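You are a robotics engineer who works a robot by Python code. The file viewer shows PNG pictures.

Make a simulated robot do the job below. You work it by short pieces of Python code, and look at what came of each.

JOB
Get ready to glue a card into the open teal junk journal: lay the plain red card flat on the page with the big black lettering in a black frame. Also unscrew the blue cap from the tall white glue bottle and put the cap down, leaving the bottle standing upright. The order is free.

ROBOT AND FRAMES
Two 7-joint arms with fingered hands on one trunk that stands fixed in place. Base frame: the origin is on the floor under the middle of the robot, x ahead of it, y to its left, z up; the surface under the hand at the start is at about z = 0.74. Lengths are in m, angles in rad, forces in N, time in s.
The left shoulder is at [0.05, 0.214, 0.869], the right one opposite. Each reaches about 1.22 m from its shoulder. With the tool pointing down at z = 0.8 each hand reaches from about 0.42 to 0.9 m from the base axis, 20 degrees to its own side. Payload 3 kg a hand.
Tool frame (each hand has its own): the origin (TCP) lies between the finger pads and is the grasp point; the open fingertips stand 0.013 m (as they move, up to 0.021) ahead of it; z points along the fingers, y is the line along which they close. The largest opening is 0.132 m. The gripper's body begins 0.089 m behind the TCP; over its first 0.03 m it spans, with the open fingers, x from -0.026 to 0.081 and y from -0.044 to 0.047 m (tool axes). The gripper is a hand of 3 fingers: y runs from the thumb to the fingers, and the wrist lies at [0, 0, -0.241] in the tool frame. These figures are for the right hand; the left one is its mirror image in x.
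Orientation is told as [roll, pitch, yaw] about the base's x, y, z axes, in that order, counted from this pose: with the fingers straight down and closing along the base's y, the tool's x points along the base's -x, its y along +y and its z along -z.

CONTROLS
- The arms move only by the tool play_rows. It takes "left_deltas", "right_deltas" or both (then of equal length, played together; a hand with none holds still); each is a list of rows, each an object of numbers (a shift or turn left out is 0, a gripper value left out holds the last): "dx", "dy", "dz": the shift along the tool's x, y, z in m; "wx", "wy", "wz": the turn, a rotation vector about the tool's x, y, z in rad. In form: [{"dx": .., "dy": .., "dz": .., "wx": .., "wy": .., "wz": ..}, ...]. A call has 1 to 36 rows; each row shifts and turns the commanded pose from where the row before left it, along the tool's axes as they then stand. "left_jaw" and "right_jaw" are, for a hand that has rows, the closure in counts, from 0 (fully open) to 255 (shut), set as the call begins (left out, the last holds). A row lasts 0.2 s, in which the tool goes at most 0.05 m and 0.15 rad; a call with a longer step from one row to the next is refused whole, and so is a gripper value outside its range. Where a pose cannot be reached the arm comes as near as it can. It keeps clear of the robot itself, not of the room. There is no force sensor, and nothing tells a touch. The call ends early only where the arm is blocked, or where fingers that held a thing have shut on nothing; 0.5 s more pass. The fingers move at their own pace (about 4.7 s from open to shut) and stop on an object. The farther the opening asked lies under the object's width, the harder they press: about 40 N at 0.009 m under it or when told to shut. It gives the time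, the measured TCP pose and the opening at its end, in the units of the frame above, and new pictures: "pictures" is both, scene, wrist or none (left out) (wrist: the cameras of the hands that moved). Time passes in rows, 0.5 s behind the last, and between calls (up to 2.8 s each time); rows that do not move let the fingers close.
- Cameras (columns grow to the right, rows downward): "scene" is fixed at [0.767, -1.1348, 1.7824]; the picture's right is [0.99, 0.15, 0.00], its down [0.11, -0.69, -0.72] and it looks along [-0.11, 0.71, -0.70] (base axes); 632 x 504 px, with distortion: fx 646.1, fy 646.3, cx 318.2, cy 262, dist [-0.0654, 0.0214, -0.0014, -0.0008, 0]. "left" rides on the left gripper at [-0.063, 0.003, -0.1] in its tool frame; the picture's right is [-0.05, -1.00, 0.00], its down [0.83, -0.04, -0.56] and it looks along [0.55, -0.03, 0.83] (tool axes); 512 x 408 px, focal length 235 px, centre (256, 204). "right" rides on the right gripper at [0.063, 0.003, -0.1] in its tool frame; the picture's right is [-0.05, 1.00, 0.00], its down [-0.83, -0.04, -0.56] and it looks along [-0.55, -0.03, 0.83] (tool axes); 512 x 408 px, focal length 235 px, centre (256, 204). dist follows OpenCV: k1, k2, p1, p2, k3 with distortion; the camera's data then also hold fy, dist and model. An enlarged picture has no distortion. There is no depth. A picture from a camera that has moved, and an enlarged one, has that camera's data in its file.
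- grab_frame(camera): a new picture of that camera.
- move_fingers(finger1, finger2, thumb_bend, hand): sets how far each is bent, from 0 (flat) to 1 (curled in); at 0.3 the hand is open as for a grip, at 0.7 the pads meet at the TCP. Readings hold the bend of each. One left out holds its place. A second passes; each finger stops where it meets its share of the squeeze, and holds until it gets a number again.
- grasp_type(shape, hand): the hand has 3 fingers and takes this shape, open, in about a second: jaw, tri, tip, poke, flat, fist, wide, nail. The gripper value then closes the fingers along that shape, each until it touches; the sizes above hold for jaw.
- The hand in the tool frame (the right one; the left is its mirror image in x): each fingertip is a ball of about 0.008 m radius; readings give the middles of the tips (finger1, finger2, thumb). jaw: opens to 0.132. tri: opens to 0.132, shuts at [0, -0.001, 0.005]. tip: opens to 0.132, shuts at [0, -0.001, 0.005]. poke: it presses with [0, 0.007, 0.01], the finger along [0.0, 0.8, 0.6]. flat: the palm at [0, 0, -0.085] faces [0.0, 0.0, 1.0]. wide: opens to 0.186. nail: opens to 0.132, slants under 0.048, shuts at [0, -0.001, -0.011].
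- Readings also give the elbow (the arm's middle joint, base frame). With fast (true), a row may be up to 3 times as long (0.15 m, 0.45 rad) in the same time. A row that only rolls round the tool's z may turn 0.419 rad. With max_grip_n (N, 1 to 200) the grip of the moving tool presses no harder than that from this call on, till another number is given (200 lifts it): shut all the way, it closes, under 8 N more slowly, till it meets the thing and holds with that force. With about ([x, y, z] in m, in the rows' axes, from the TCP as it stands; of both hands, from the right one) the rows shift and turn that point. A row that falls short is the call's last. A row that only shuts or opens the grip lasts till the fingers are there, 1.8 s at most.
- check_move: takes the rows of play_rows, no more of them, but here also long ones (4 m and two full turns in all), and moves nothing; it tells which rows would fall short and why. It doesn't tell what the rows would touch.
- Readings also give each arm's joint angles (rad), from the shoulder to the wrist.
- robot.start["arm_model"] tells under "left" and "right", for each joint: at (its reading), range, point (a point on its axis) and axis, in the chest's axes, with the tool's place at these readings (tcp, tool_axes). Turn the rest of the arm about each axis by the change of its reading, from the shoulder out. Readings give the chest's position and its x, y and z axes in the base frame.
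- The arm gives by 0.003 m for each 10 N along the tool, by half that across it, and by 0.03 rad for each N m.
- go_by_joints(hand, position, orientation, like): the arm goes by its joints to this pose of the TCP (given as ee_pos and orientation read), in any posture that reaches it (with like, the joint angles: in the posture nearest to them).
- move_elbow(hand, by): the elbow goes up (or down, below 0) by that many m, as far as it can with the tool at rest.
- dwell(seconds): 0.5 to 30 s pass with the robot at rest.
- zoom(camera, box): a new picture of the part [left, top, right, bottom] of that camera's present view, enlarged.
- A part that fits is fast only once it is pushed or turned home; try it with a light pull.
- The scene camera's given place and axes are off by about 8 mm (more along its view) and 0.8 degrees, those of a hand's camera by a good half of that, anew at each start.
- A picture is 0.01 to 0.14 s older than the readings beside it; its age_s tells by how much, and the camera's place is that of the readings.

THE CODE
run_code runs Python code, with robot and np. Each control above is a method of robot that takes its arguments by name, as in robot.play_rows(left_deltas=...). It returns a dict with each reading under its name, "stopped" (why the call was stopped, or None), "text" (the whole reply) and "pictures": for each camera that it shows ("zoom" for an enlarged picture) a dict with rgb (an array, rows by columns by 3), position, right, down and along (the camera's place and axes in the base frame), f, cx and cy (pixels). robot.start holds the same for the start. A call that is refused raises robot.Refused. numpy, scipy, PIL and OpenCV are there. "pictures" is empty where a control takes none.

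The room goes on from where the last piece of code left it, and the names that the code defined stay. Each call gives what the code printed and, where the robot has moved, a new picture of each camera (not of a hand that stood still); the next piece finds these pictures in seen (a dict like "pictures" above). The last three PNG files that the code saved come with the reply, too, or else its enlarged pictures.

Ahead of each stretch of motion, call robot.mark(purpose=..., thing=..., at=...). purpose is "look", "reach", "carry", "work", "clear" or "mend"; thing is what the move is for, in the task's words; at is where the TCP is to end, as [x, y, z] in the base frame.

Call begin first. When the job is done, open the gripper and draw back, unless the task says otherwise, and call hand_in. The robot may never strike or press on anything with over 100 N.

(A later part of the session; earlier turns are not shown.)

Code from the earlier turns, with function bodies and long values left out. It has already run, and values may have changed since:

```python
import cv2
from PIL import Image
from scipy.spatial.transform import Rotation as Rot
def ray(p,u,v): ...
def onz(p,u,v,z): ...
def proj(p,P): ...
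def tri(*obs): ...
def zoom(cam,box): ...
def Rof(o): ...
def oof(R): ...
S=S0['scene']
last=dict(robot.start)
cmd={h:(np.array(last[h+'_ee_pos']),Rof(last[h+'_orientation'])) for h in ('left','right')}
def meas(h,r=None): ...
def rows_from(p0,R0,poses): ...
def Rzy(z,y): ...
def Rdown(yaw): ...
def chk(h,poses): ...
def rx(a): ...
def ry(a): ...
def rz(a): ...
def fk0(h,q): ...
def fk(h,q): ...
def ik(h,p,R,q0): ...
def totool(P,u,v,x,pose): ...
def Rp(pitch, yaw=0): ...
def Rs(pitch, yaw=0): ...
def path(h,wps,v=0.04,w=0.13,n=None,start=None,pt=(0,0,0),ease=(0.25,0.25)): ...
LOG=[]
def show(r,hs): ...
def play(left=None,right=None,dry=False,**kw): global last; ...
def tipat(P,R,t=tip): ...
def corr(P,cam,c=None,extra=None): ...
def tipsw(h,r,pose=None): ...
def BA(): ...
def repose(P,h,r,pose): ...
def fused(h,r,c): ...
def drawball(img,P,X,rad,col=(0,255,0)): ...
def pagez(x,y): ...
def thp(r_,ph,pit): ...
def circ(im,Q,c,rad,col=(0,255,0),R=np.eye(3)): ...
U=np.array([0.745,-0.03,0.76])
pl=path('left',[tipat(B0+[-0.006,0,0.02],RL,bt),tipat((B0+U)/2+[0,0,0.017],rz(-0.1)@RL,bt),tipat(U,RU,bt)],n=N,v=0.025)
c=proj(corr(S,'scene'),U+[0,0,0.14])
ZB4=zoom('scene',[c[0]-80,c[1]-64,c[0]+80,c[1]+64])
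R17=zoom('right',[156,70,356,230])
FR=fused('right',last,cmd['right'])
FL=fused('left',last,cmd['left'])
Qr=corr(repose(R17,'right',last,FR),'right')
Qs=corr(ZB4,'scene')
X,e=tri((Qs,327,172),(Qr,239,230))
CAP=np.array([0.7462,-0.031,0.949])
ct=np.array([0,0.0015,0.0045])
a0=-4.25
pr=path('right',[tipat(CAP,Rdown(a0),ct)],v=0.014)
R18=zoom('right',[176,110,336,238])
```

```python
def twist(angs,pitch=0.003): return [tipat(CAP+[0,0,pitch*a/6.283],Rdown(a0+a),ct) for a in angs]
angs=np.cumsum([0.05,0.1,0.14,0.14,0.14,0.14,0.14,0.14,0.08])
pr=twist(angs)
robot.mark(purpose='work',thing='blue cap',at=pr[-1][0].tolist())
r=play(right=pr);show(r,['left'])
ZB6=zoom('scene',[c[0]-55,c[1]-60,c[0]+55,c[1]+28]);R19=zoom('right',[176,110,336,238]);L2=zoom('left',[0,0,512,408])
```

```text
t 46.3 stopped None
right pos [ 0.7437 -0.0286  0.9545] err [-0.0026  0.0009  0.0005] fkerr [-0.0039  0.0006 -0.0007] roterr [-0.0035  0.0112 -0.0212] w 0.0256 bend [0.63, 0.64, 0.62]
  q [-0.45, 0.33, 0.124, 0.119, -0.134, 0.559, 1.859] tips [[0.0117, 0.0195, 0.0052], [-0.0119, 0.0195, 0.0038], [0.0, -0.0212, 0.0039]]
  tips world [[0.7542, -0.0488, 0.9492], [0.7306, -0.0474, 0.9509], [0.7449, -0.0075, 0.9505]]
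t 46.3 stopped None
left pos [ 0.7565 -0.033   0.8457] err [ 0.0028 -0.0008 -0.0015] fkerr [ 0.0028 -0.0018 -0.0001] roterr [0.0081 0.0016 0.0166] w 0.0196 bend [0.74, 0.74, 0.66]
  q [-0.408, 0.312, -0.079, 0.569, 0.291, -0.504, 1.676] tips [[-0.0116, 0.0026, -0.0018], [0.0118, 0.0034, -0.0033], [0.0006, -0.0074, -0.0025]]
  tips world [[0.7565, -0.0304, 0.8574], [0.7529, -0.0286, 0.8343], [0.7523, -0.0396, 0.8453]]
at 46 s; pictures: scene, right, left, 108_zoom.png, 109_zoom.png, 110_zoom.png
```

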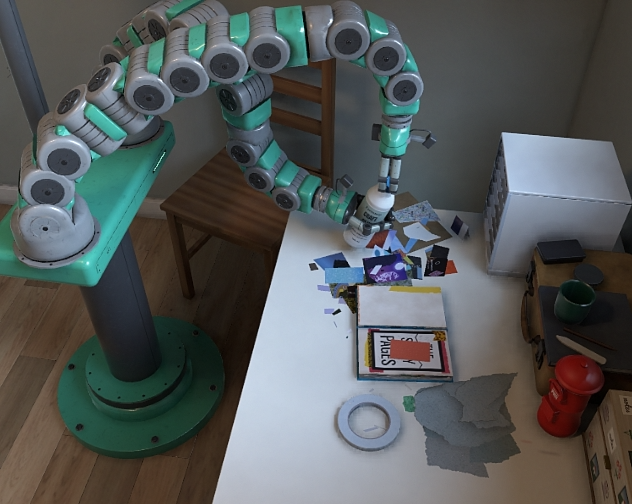

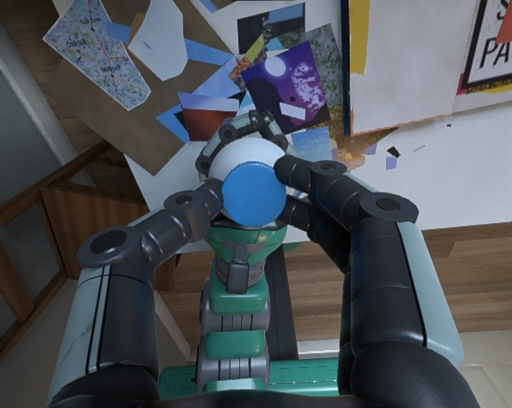

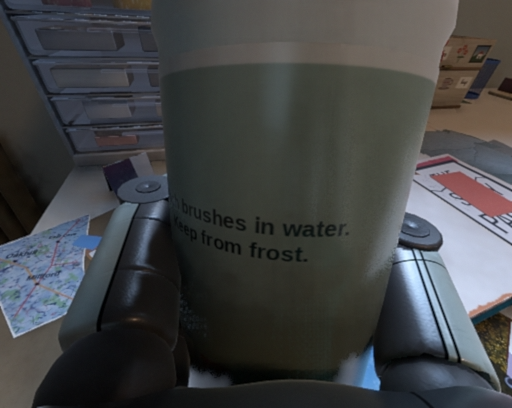

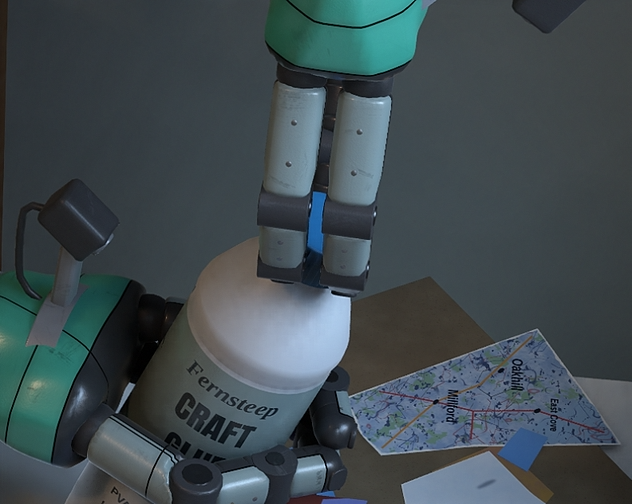

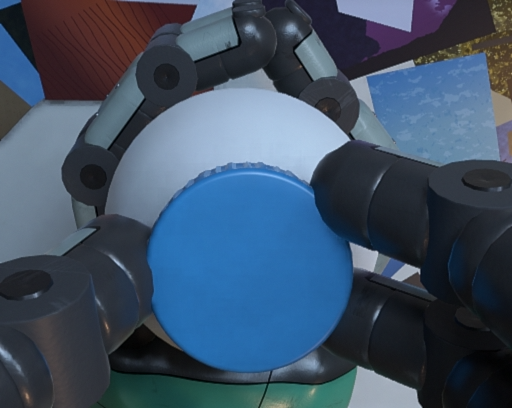

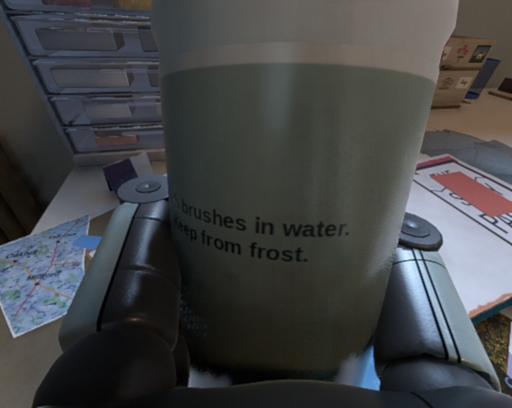

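```python
ZB7=zoom('scene',[c[0]-95,c[1]-64,c[0]+65,c[1]+64]);R20=zoom('right',[156,90,356,290])
FR=fused('right',last,cmd['right']);FL=meas('left')
Qr=corr(R19,'right');Qs=corr(ZB7,'scene')
print('cap top',onz(Qr,250,269,0.957))
```

```text
cap top [ 0.7454 -0.0285  0.957 ]
at 46 s; pictures: 112_zoom.png, 113_zoom.png
```

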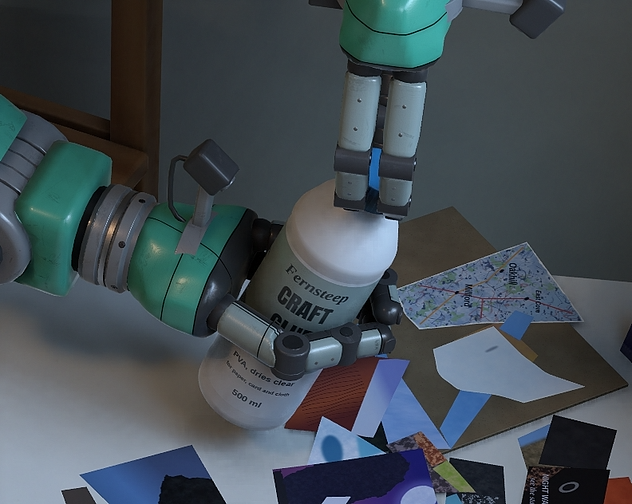

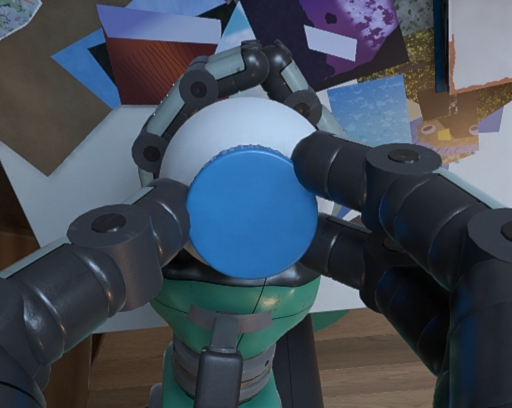

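```python
def axisR(a):
    a=a/np.linalg.norm(a);v=np.cross([0,0,1],a);return Rot.from_rotvec(v/(np.linalg.norm(v)+1e-12)*np.arccos(a[2])).as_matrix()
def drawbottle(im,Q,base,a):
    R=axisR(a);a=R[:,2]
    for z,rad in ((0.004,.031),(0.088,.031),(0.142,.0315),(0.197,.017),(0.181,.0175)): circ(im,Q,base+z*a,rad,R=R)
pv=np.array([0.7432,-0.0283,0.950])
o,d=ray(Qs,251,391);b=(o-pv)@d;t=-b+np.sqrt(b*b-((o-pv)@(o-pv)-0.185**2));bb=o+t*d;ax=(pv-bb)/0.185;base=pv-0.189*ax
print(base,ax,np.degrees(np.arccos(ax[2])))
pL,RLm=FL;al=RLm.T@ax;bl=RLm.T@(base-pL);print('in left tool',al,bl-al*bl[0]/al[0],-bl[0]/al[0])
for P,Q,fn in ((R20,corr(R20,'right'),'a.png'),(ZB7,Qs,'b.png')):
    im=P['rgb'].copy();drawbottle(im,Q,base,ax)
    for T in tipsw('left',last,FL)+tipsw('right',last): drawball(im,Q,T,0.008,(255,255,0))
    Image.fromarray(cv2.resize(im,None,fx=1.6,fy=1.6,interpolation=cv2.INTER_CUBIC)).save(fn)
print(last['text'])
```

```text
[ 0.6769 -0.0177  0.7733] [ 0.3505 -0.0562  0.9349] 20.795261093491643
in left tool [-0.9662  0.0333  0.2556] [ 0.     -0.0013 -0.0518] 0.0831459403405748
time_s: 46.3
left_ee_pos: [0.7565, -0.033, 0.8457]
left_orientation: [0.072, -1.467, -0.305]
left_gripper_width: 0.0196
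left_shape: jaw
left_bend: [0.74, 0.74, 0.66]
left_fingertips: [[-0.0116, 0.0026, -0.0018], [0.0118, 0.0034, -0.0033], [0.0006, -0.0074, -0.0025]]
left_joint angles: [-0.408, 0.312, -0.079, 0.569, 0.291, -0.504, 1.676]
left_elbow: [0.4302, 0.0166, 1.1202]
right_ee_pos: [0.7437, -0.0286, 0.9545]
right_orientation: [0.004, -0.011, 3.082]
right_gripper_width: 0.0256
right_shape: jaw
right_bend: [0.63, 0.64, 0.62]
right_fingertips: [[0.0117, 0.0195, 0.0052], [-0.0119, 0.0195, 0.0038], [0.0, -0.0212, 0.0039]]
right_joint angles: [-0.45, 0.33, 0.124, 0.119, -0.134, 0.559, 1.859]
right_elbow: [0.5062, -0.0833, 1.2813]
right joints allow a turn about the tool's z of: [1.222, -4.887]
chest position: [0.0012, 0.0004, 0.953]
chest axes: [[1.0, 0.0, 0.0], [0.0, 1.0, 0.0], [0.0, 0.0, 1.0]]
at 46 s; pictures: a.png, b.png
```

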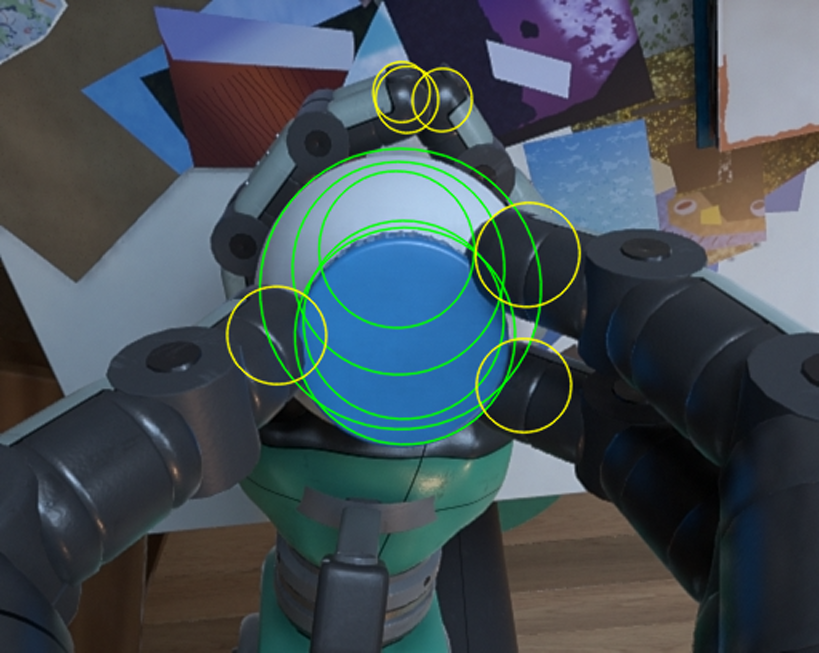

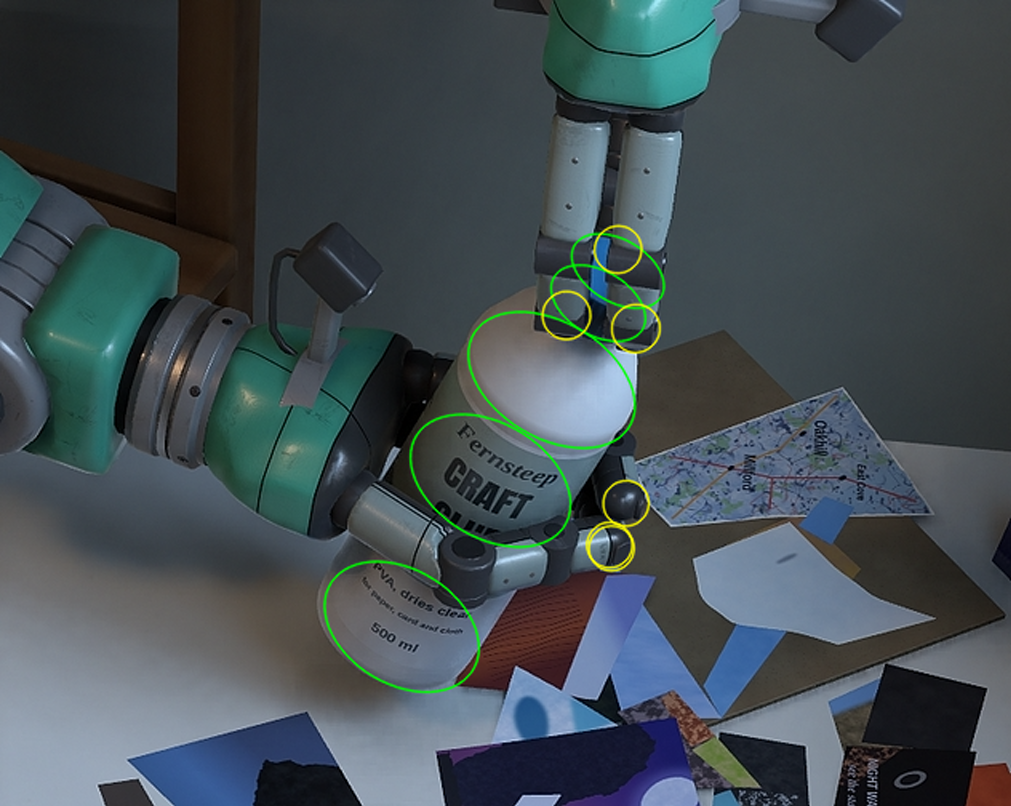

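```python
RL2=Rs(0.0,-0.25);bp=np.array([0,-0.001,-0.055])
pl=path('left',[tipat([CAP[0],CAP[1],0.8435],RL2,bp)],v=0.007,pt=bp)
play(left=pl,dry=True)
robot.mark(purpose='mend',thing='tall white glue bottle',at=pl[-1][0].tolist())
r=play(left=pl);show(r,['right'])
ZB8=zoom('scene',[c[0]-80,c[1]-64,c[0]+80,c[1]+64]);R21=zoom('right',[156,60,356,240])
```

```text
9 rows: every row is in reach
left fingertips at the last pose, as now bent (base frame): [[0.798, -0.04, 0.855], [0.797, -0.04, 0.831], [0.796, -0.05, 0.843]]
t 48.3 stopped None
left pos [ 0.7992 -0.0421  0.8438] err [-0.0005  0.0015  0.0003] fkerr [-0.0023  0.002  -0.0011] roterr [-0.0013 -0.0036  0.007 ] w 0.0188 bend [0.74, 0.74, 0.66]
  q [-0.358, 0.354, -0.087, 0.524, 0.265, -0.524, 1.658] tips [[-0.0112, 0.0031, -0.0018], [0.0113, 0.0036, -0.0014], [0.0007, -0.0057, -0.0037]]
  tips world [[0.7982, -0.0386, 0.855], [0.7987, -0.0383, 0.8325], [0.7942, -0.0467, 0.8431]]
t 48.3 stopped None
right pos [ 0.7469 -0.0304  0.9528] err [ 0.0006 -0.0009 -0.0012] fkerr [ 0.0013 -0.0008  0.0031] roterr [-0.006   0.0013 -0.0092] w 0.0249 bend [0.63, 0.63, 0.63]
  q [-0.447, 0.328, 0.122, 0.12, -0.14, 0.553, 1.848] tips [[0.012, 0.0201, 0.0043], [-0.012, 0.0198, 0.0049], [-0.0001, -0.0206, 0.0034]]
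  tips world [[0.7579, -0.0511, 0.9486], [0.734, -0.0496, 0.948], [0.7478, -0.0098, 0.9493]]
at 48 s; pictures: scene, left, 116_zoom.png, 117_zoom.png
```

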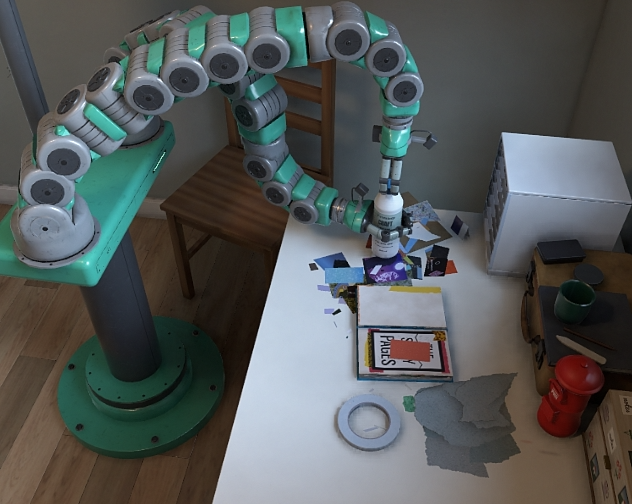

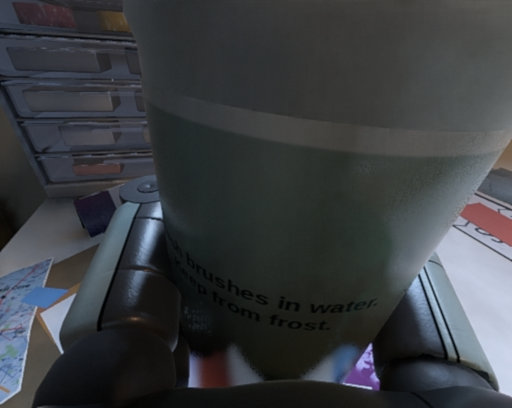

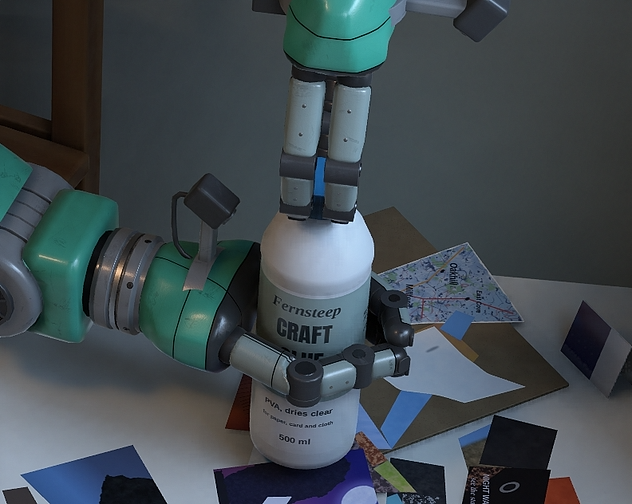

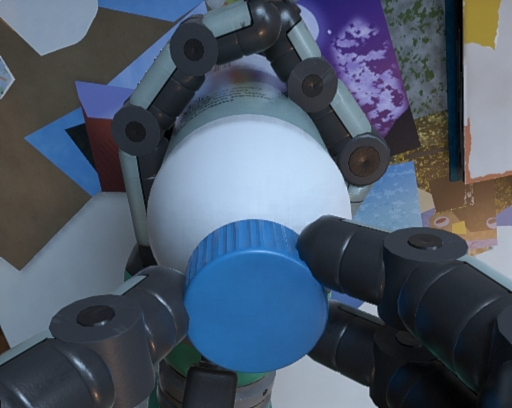

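```python
Qs=corr(ZB8,'scene');FR=fused('right',last,cmd['right']);Qr=corr(repose(R21,'right',last,FR),'right')
print('cap',onz(Qr,257,310,0.957))
base=np.array([CAP[0],CAP[1],0.76])
for P,Q,fn in ((R21,Qr,'a.png'),(ZB8,Qs,'b.png')):
    im=P['rgb'].copy();drawbottle(im,Q,base,np.array([0,1e-6,1]))
    Image.fromarray(cv2.resize(im,None,fx=1.6,fy=1.6,interpolation=cv2.INTER_CUBIC)).save(fn)
Lref=seen['left']
```

```text
cap [ 0.7459 -0.0313  0.957 ]
at 48 s; pictures: a.png, b.png
```

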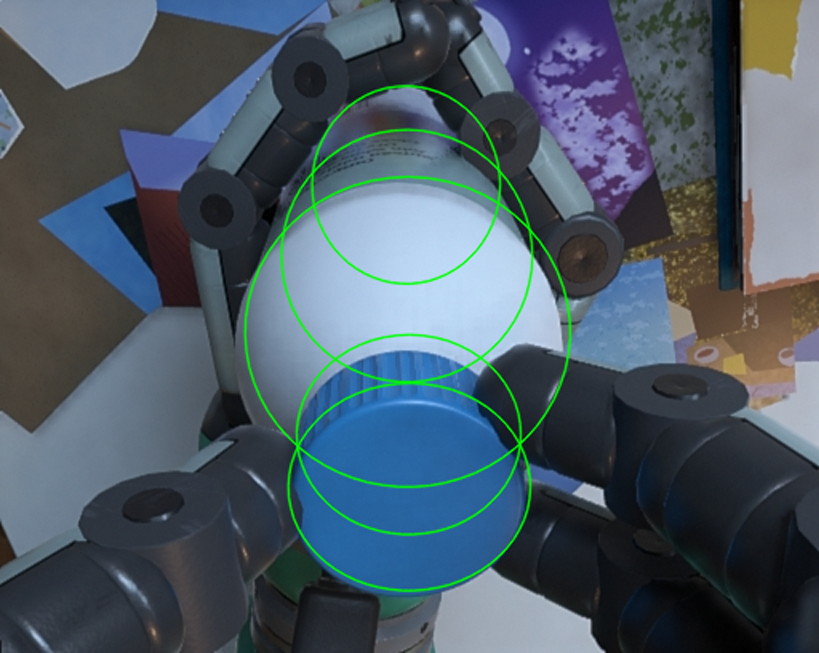

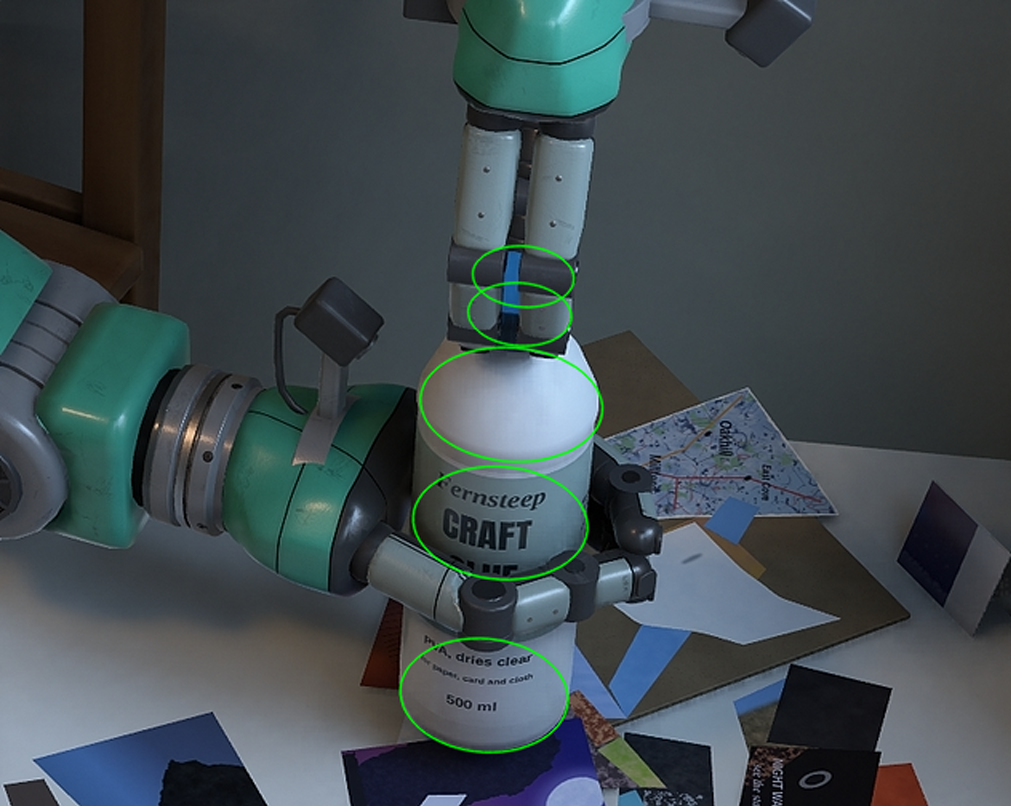

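```python
acur=angs[-1]
angs=acur+np.cumsum([0.05,0.1,0.1,0.1])
pr=twist(angs)
robot.mark(purpose='work',thing='blue cap',at=pr[-1][0].tolist())
r=play(right=pr);show(r,['left'])
ZB9=zoom('scene',[c[0]-80,c[1]-64,c[0]+80,c[1]+64]);R22=zoom('right',[156,60,356,240]);L3=zoom('left',[0,0,512,408])
```

```text
t 49.5 stopped None
right pos [ 0.7471 -0.0319  0.9542] err [ 0.0014 -0.0023  0.    ] fkerr [ 0.0016 -0.0019  0.0018] roterr [ 0.0015 -0.0016 -0.021 ] w 0.0241 bend [0.63, 0.63, 0.63]
  q [-0.412, 0.326, 0.103, 0.126, -0.113, 0.548, 1.511] tips [[0.012, 0.0201, 0.0043], [-0.012, 0.0196, 0.0063], [0.0006, -0.0199, 0.0045]]
  tips world [[0.7644, -0.0477, 0.9499], [0.7412, -0.0541, 0.9479], [0.742, -0.0127, 0.9497]]
t 49.5 stopped None
left pos [ 0.7984 -0.043   0.8435] err [-0.0013  0.0006  0.    ] fkerr [-0.001   0.0019 -0.0013] roterr [0.0002 0.0001 0.018 ] w 0.0187 bend [0.74, 0.74, 0.67]
  q [-0.37, 0.354, -0.08, 0.522, 0.279, -0.52, 1.649] tips [[-0.0121, 0.0037, -0.0016], [0.0113, 0.0036, -0.0014], [-0.0004, -0.0053, -0.0029]]
  tips world [[0.7977, -0.039, 0.8556], [0.7979, -0.0392, 0.8322], [0.7944, -0.0475, 0.8439]]
at 50 s; pictures: scene, right, left, 120_zoom.png, 121_zoom.png, 122_zoom.png
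```

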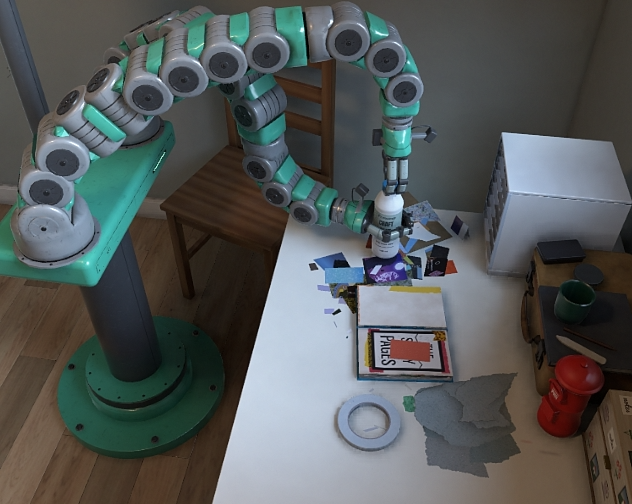

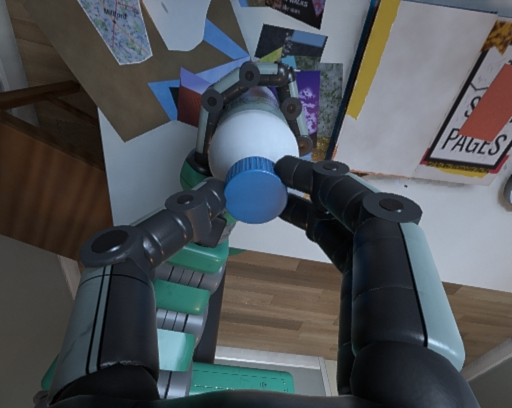

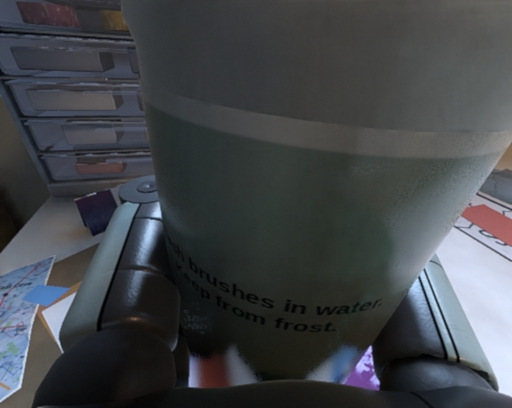

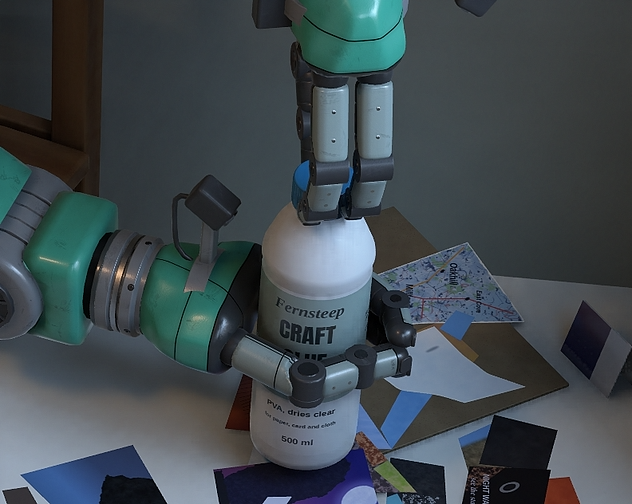

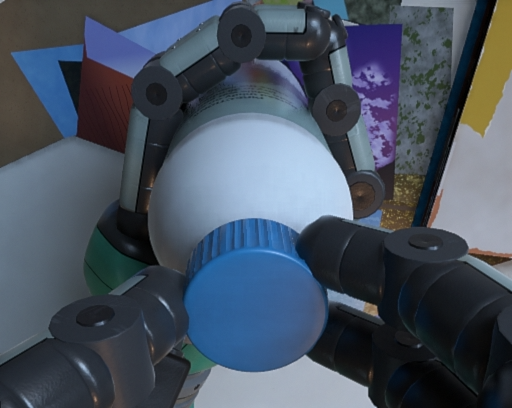

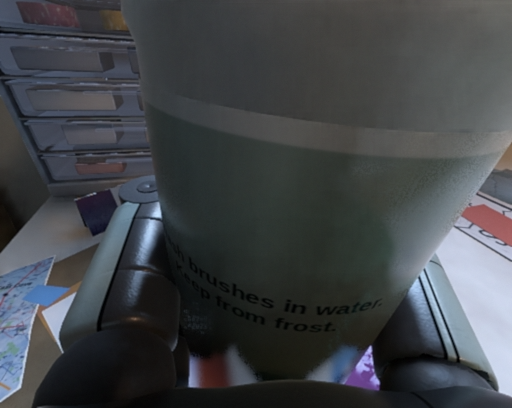

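```python
def capmap(P,r,z=-0.003,n=300,ext=0.021):
    p,R=meas('right',r);Q=corr(P,'right');g=np.linspace(-ext,ext,n);Y,Xx=np.meshgrid(g+0.0015,-g)
    W=p+np.stack([Xx,Y,np.full_like(Xx,z)],-1)@R.T-Q['position']
    zz=W@Q['along'];u=Q['cx']+Q['f']*(W@Q['right'])/zz;v=Q['cy']+Q['f']*(W@Q['down'])/zz
    return cv2.remap(P['rgb'].astype(np.float32),u.astype(np.float32),v.astype(np.float32),cv2.INTER_CUBIC)
def hp(m):
    g=np.log(m.sum(2)+10);return cv2.GaussianBlur(g,(0,0),2.5)-cv2.GaussianBlur(g,(0,0),9)
ms=[capmap(R18,LOG[-4]),capmap(R21,LOG[-2]),capmap(R22,LOG[-1])]
top=np.hstack([np.clip(m*1.3,0,255) for m in ms]);bot=np.hstack([np.clip(128+hp(m)*6000,0,255) for m in ms])
Image.fromarray(cv2.resize(np.vstack([top,np.dstack([bot]*3)]).astype('uint8'),None,fx=1.4,fy=1.4)).save('a.png')
```

```text
at 50 s; pictures: a.png
```

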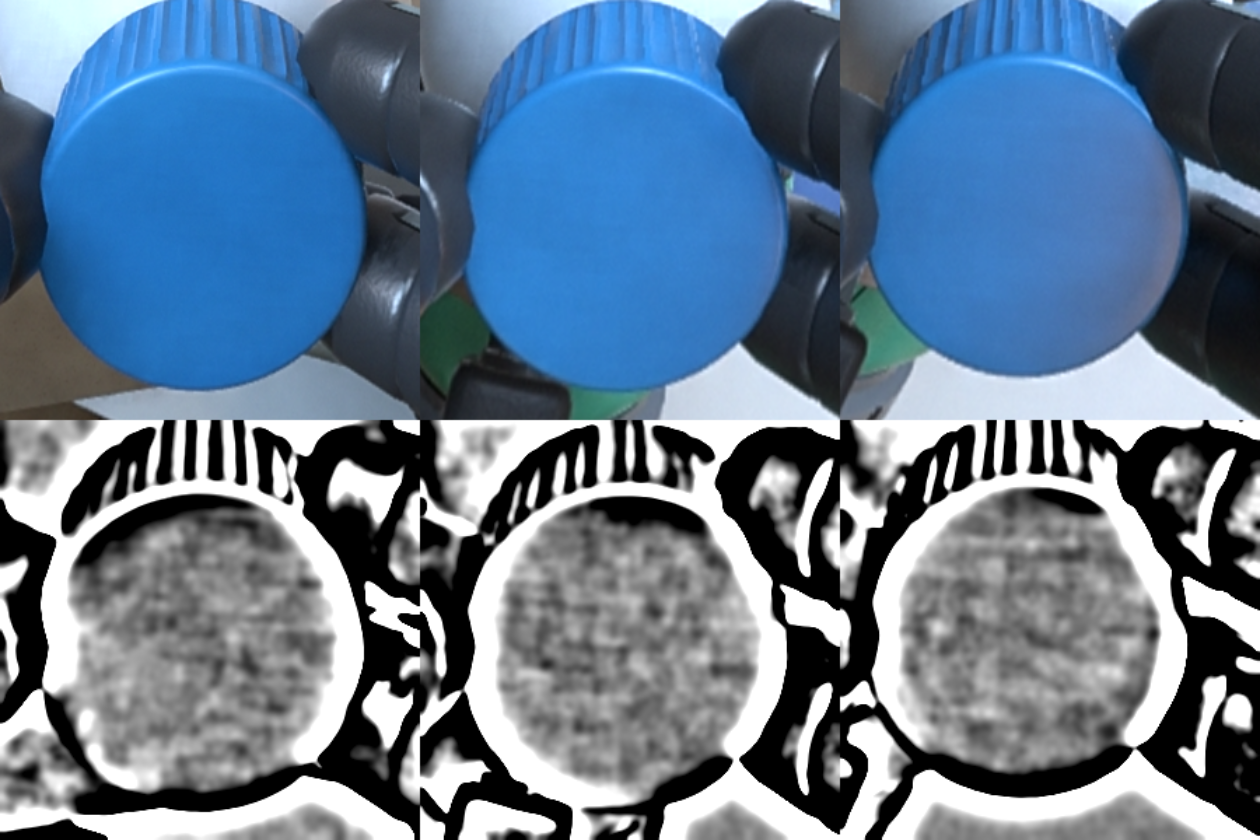

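```python
ra=zoom('right',[212,140,298,208])
acur=angs[-1]
angs=acur+np.cumsum([0.07,0.125,0.125,0.075])
pr=twist(angs)
r=play(right=pr);show(r,['left'])
rb=zoom('right',[212,140,298,208]);L4=zoom('left',[0,0,512,408])
Image.fromarray(np.vstack([ra['rgb'][:280],rb['rgb'][:280]])).resize((1024,1120)).save('a.png')
Image.fromarray(np.hstack([L3['rgb'],L4['rgb']])).save('b.png')
```

```text
t 50.7 stopped None
right pos [ 0.7457 -0.0324  0.9543] err [ 0.0005 -0.0025 -0.0001] fkerr [ 0.0021 -0.0017  0.0004] roterr [-0.0043 -0.0011 -0.003 ] w 0.0241 bend [0.64, 0.63, 0.63]
  q [-0.375, 0.326, 0.077, 0.129, -0.091, 0.546, 1.11] tips [[0.0122, 0.0195, 0.0046], [-0.012, 0.0196, 0.0063], [0.0006, -0.0199, 0.0045]]
  tips world [[0.7676, -0.0394, 0.9498], [0.7492, -0.0551, 0.9481], [0.7333, -0.0169, 0.9497]]
t 50.7 stopped None
left pos [ 0.799  -0.044   0.8434] err [-0.0007 -0.0004 -0.0001] fkerr [-0.0003  0.0003  0.0001] roterr [-0.0024 -0.0014 -0.003 ] w 0.018 bend [0.74, 0.73, 0.67]
  q [-0.353, 0.354, -0.089, 0.522, 0.257, -0.522, 1.662] tips [[-0.0121, 0.0037, -0.0016], [0.0126, 0.0036, -0.0009], [-0.0004, -0.0053, -0.0029]]
  tips world [[0.7984, -0.04, 0.8555], [0.799, -0.0403, 0.8308], [0.7949, -0.0484, 0.8438]]
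at 51 s; pictures: scene, right, left, a.png, b.png
```

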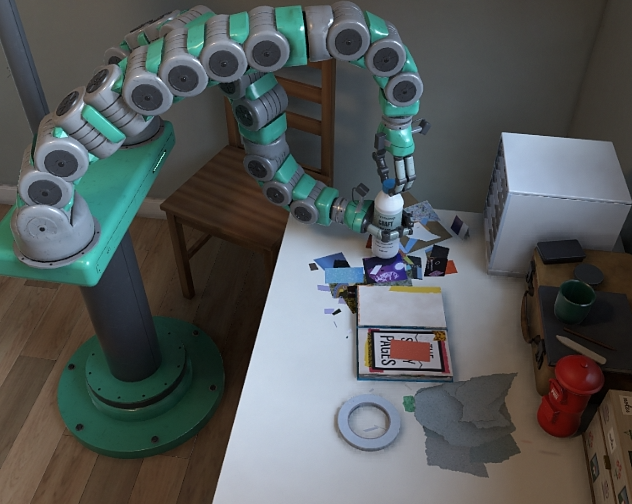

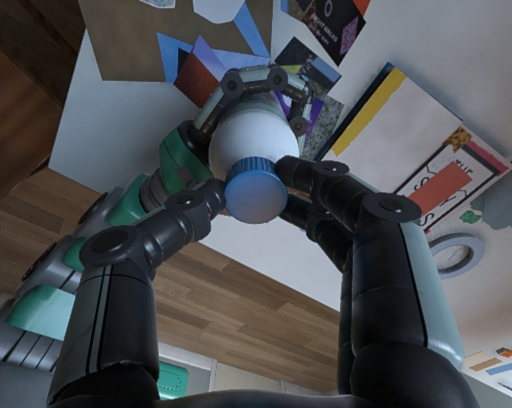

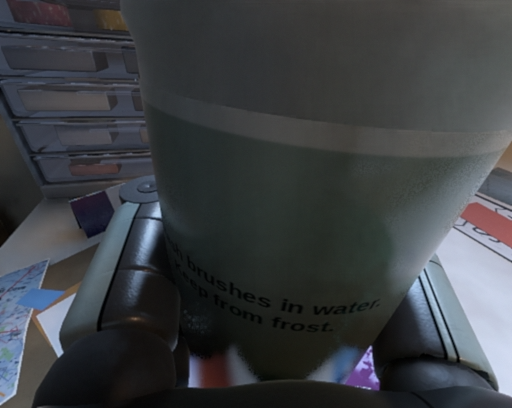

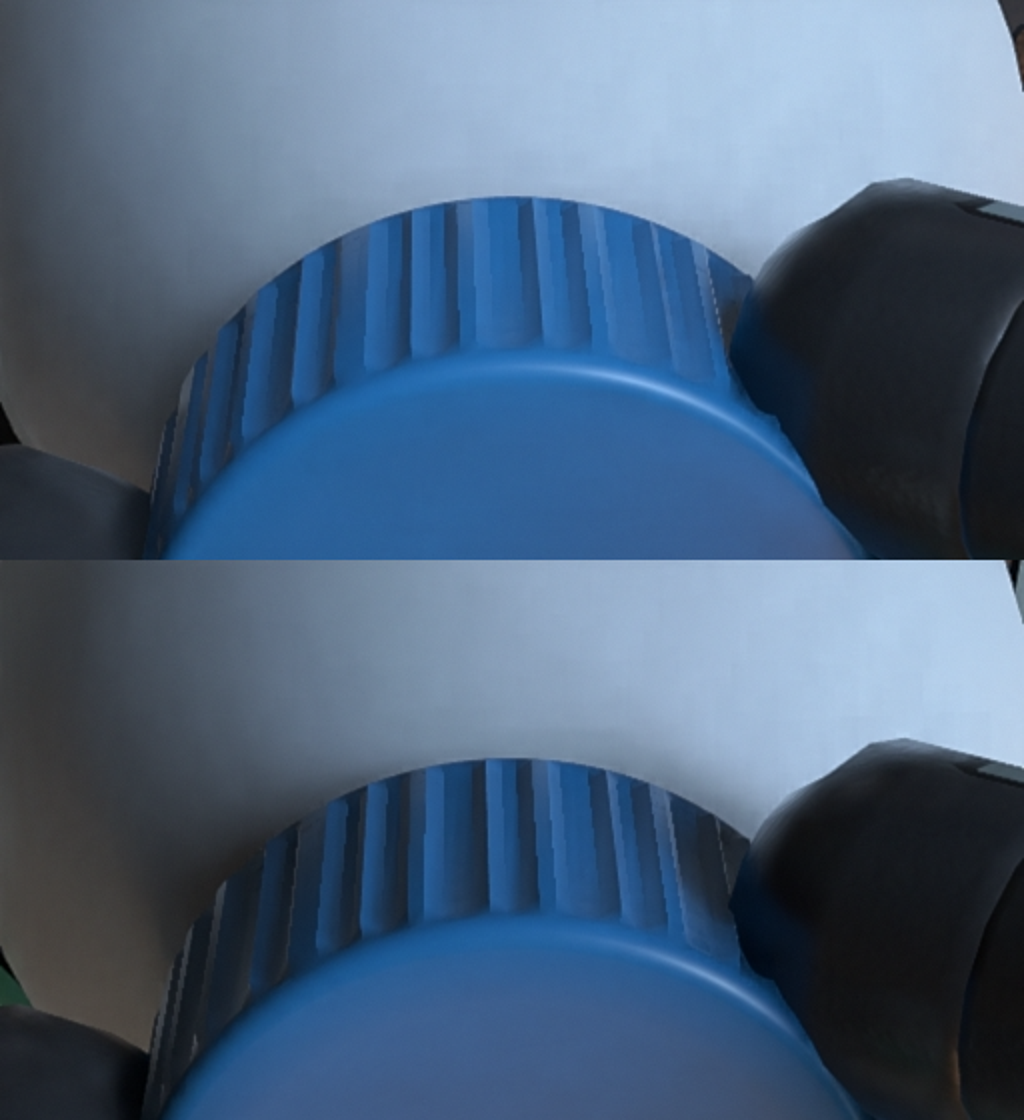

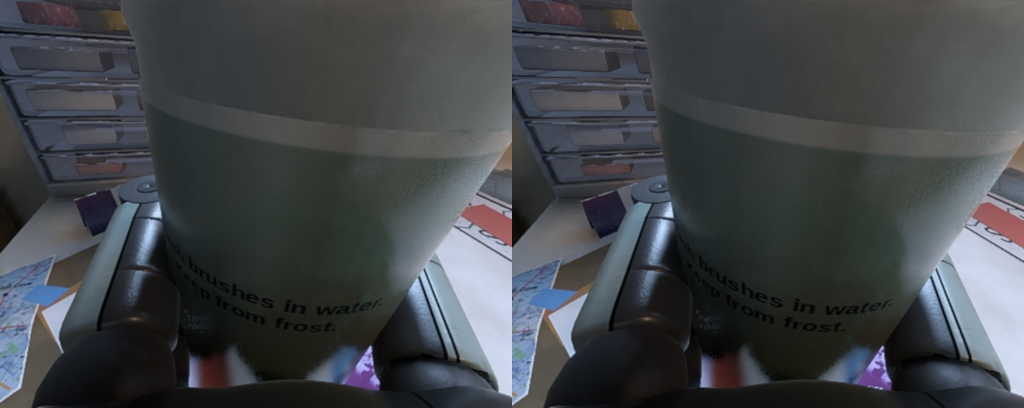

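```python
print([l for l in last['text'].split('\n') if 'allow' in l])
acur=angs[-1]
stp=np.r_[0.07,0.12,[0.148]*24,0.12,0.06];angs2=acur+np.cumsum(stp);print(stp.sum())
pr=twist(angs2)
fr=np.cumsum(stp)/stp.sum()
pl=[tipat([CAP[0],CAP[1],0.8435],Rs(0,-0.25-0.55*f),bp) for f in fr]
play(left=pl,right=pr,dry=True)
ql=np.array(last['left_joint angles'])
for p,R in [pl[-1],tipat([0.903,0.02,0.8235],Rs(0,-0.8),bp),tipat([0.83,0.09,0.85],Rs(0,-0.8),bp)]:
    ql,e=ik('left',p,R,ql);print(ql,e);print(fk('left',ql)[2][-6:])
Qs=corr(ZB4,'scene')
print('tent',[onz(Qs,u,v,0.74) for u,v in ((561,351),(609,397))],[onz(Qs,583,301,z) for z in (0.77,0.775,0.78)])
print('board',[onz(Qs,u,v,0.74) for u,v in ((569,388),(405,454),(388,208))])
print('photo',[onz(Qs,u,v,0.74) for u,v in ((495,415),(558,432),(459,437),(598,480))])
```

```text
["right joints allow a turn about the tool's z of: [1.92, -4.363]"]
3.922
28 rows: every row is in reach
left fingertips at the last pose, as now bent (base frame): [[0.786, -0.065, 0.855], [0.787, -0.065, 0.831], [0.78, -0.07, 0.843]]
right fingertips at the last pose, as now bent (base frame): [[0.728, -0.042, 0.954], [0.729, -0.018, 0.952], [0.768, -0.034, 0.954]]
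[ 0.0618  0.3639 -0.2181  0.4747 -0.4601 -0.5196  1.7959] 6.415328064494618e-06
[[ 0.5042  0.1414  1.0814]
 [ 0.517   0.1525  1.0075]
 [ 0.528   0.1621  0.9438]
 [ 0.5653  0.1447  0.8802]
 [ 0.6171  0.1033  0.8435]
 [ 0.7852 -0.0698  0.8435]]
[ 0.1497  0.4813 -0.1142  0.2622 -0.8257 -0.3733  2.0506] 1.3096367345312597e-05
[[ 0.5749  0.2228  1.0063]
 [ 0.6205  0.221   0.9458]
 [ 0.6598  0.2195  0.8937]
 [ 0.7156  0.1961  0.848 ]
 [ 0.7739  0.1543  0.8235]
 [ 0.942  -0.0188  0.8235]]
[ 0.2447  0.4071 -0.1147  0.3765 -0.8515 -0.4517  1.9257] 4.534814185711403e-06
[[0.5423 0.2728 1.0661]
 [0.572  0.2791 0.9966]
 [0.5977 0.2845 0.9368]
 [0.6452 0.2653 0.881 ]
 [0.7009 0.2244 0.85  ]
 [0.869  0.0512 0.85  ]]
tent [array([0.9   , 0.0963, 0.74  ]), array([0.9297, 0.0573, 0.74  ])] [array([0.9093, 0.1109, 0.77  ]), array([0.9086, 0.1048, 0.775 ]), array([0.9079, 0.0986, 0.78  ])]
board [array([0.9053, 0.0619, 0.74  ]), array([ 0.8083, -0.0134,  0.74  ]), array([0.7839, 0.2257, 0.74  ])]
photo [array([0.8608, 0.03  , 0.74  ]), array([0.899 , 0.0204, 0.74  ]), array([0.8398, 0.0067, 0.74  ]), array([ 0.9231, -0.0183,  0.74  ])]
at 51 s; pictures: scene
```

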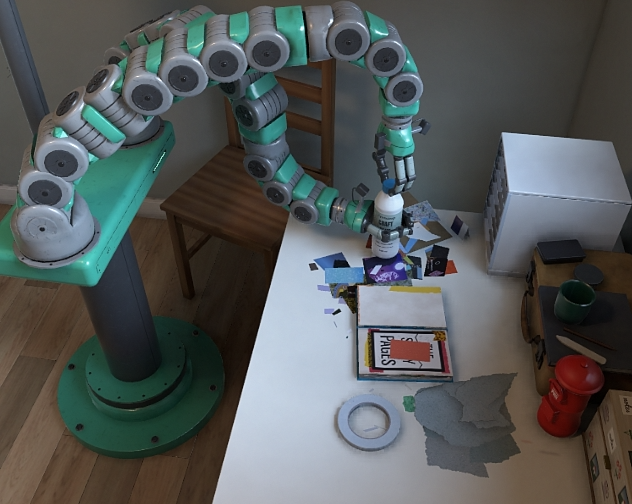

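```python
robot.mark(purpose='work',thing='blue cap',at=pr[-1][0].tolist())
r=play(left=pl,right=pr);angs=angs2
print([l for l in last['text'].split('\n') if 'allow' in l])
ZB10=zoom('scene',[c[0]-55,c[1]-60,c[0]+55,c[1]+28]);R23=zoom('right',[156,60,356,240]);ZB11=zoom('scene',[c[0]-80,c[1]-64,c[0]+80,c[1]+64])
```

```text
t 56.7 stopped None
left pos [ 0.7849 -0.0683  0.843 ] err [-0.0003  0.0015 -0.0005] fkerr [0.0003 0.0012 0.0011] roterr [-0.0018  0.0021  0.002 ] w 0.018 bend [0.74, 0.73, 0.67]
  q [0.152, 0.358, -0.351, 0.468, -0.297, -0.527, 1.901] tips [[-0.0121, 0.0037, -0.0016], [0.0123, 0.0036, -0.0019], [-0.0004, -0.0053, -0.0029]]
  tips world [[0.7865, -0.0645, 0.8551], [0.7861, -0.0644, 0.8307], [0.7791, -0.0699, 0.8434]]
right pos [ 0.7489 -0.0329  0.9582] err [ 0.0012 -0.0018  0.002 ] fkerr [-0.0005 -0.0015  0.0007] roterr [0.0011 0.0009 0.004 ] w 0.0249 bend [0.64, 0.63, 0.63]
  q [-0.044, 0.332, -0.136, 0.112, 0.148, 0.562, -2.773] tips [[0.0122, 0.0195, 0.0046], [-0.0122, 0.0186, 0.0048], [0.0007, -0.0212, 0.0042]]
  tips world [[0.7285, -0.0435, 0.9536], [0.7313, -0.0193, 0.9534], [0.77, -0.0353, 0.954]]
["left joints allow a turn about the tool's z of: [5.061, -1.396]", "right joints allow a turn about the tool's z of: [5.934, -0.175]"]
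at 57 s; pictures: scene, right, left, 132_zoom.png, 133_zoom.png, 134_zoom.png
```

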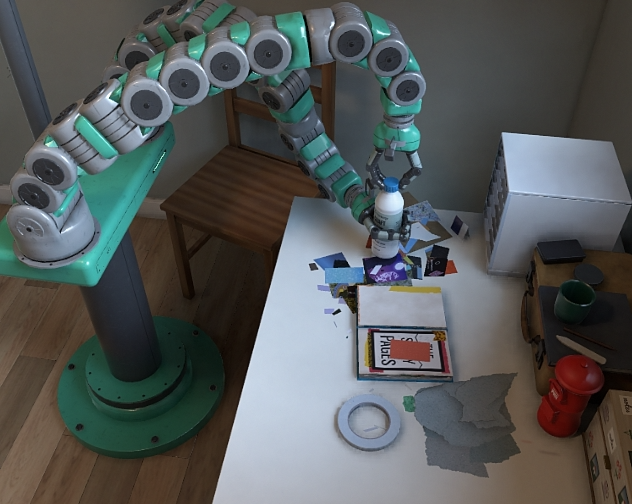

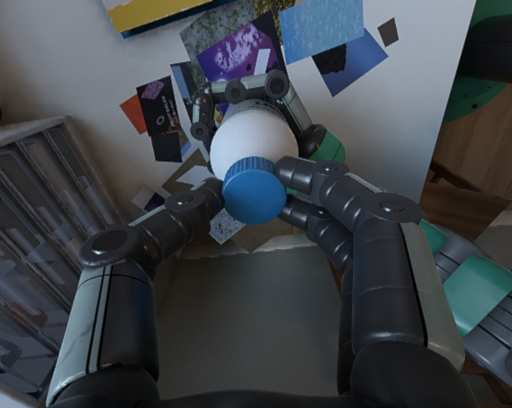

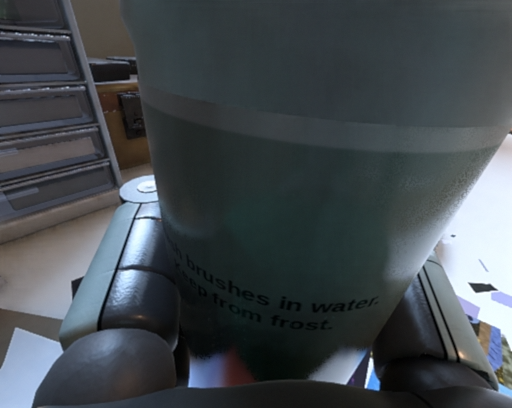

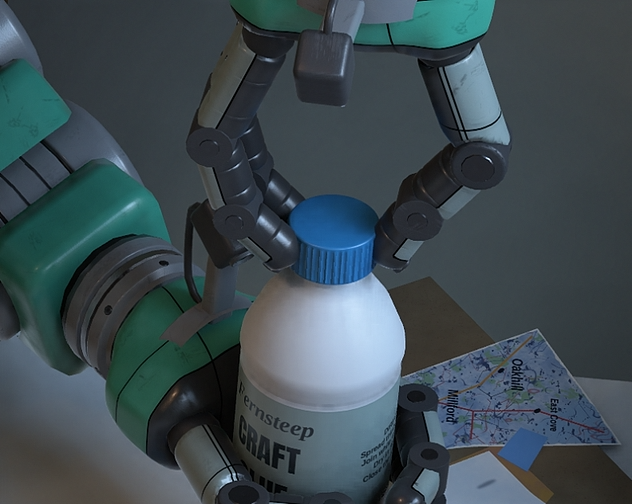

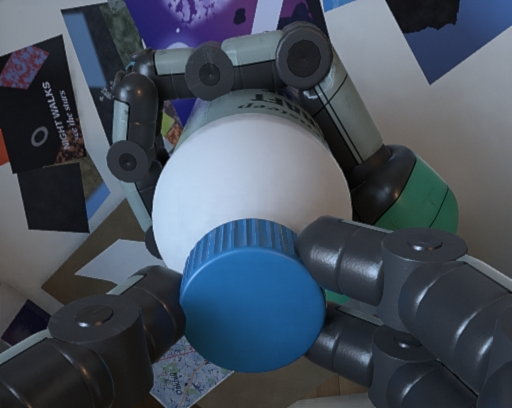

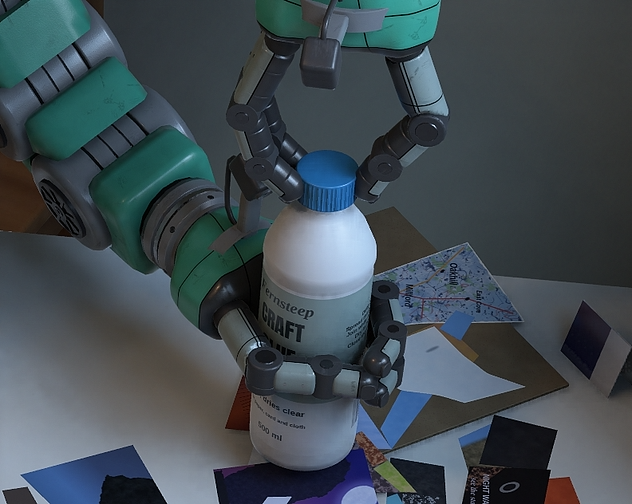

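```python
box=[c[0]-55,c[1]-50,c[0]+55,c[1]+38]
za=zoom('scene',box)
p0_,R0_=cmd['right']
pr=[(p0_+[0,0,dz],R0_) for dz in (0.002,0.004)]
robot.mark(purpose='work',thing='blue cap',at=pr[-1][0].tolist())
r=play(right=pr);show(r,['left'])
zb=zoom('scene',box)
def shift(a,b,x0,y0,x1,y1,m=20):
    ga=cv2.cvtColor(a['rgb'],cv2.COLOR_RGB2GRAY);gb=cv2.cvtColor(b['rgb'],cv2.COLOR_RGB2GRAY)
    f=lambda i:cv2.resize(i,None,fx=4,fy=4,interpolation=cv2.INTER_CUBIC)
    s=cv2.matchTemplate(f(gb[y0-m:y1+m,x0-m:x1+m]),f(ga[y0:y1,x0:x1]),cv2.TM_CCOEFF_NORMED);_,v,_,l=cv2.minMaxLoc(s);return np.array(l)/4-m,round(v,3)
print('cap',shift(za,zb,285,130,385,230),'label',shift(za,zb,240,325,330,420))
Image.fromarray(np.hstack([za['rgb'],zb['rgb']])).save('a.png')
```

```text
t 57.5 stopped None
right pos [ 0.7491 -0.0313  0.9619] err [ 0.0014 -0.0002  0.0017] fkerr [-0.0003 -0.0003 -0.0008] roterr [ 0.0009 -0.0011  0.003 ] w 0.0249 bend [0.64, 0.63, 0.63]
  q [-0.044, 0.332, -0.136, 0.11, 0.15, 0.564, -2.77] tips [[0.0122, 0.0195, 0.0046], [-0.0122, 0.0186, 0.0048], [0.0007, -0.0212, 0.0042]]
  tips world [[0.7287, -0.0419, 0.9573], [0.7316, -0.0176, 0.9571], [0.7702, -0.0337, 0.9577]]
t 57.5 stopped None
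left pos [ 0.7846 -0.0673  0.8428] err [-0.0006  0.0025 -0.0007] fkerr [-0.0009 -0.0002  0.0003] roterr [-0.0008  0.0016  0.001 ] w 0.0183 bend [0.74, 0.74, 0.67]
  q [0.152, 0.358, -0.353, 0.468, -0.297, -0.527, 1.899] tips [[-0.0121, 0.0037, -0.0016], [0.0123, 0.0036, -0.0019], [-0.0004, -0.0053, -0.0029]]
  tips world [[0.7862, -0.0636, 0.8549], [0.7858, -0.0634, 0.8305], [0.7788, -0.0689, 0.8432]]
cap (array([ -0.75, -10.5 ]), 0.91) label (array([-0.75, -1.25]), 0.996)
at 58 s; pictures: scene, right, left, a.png
```

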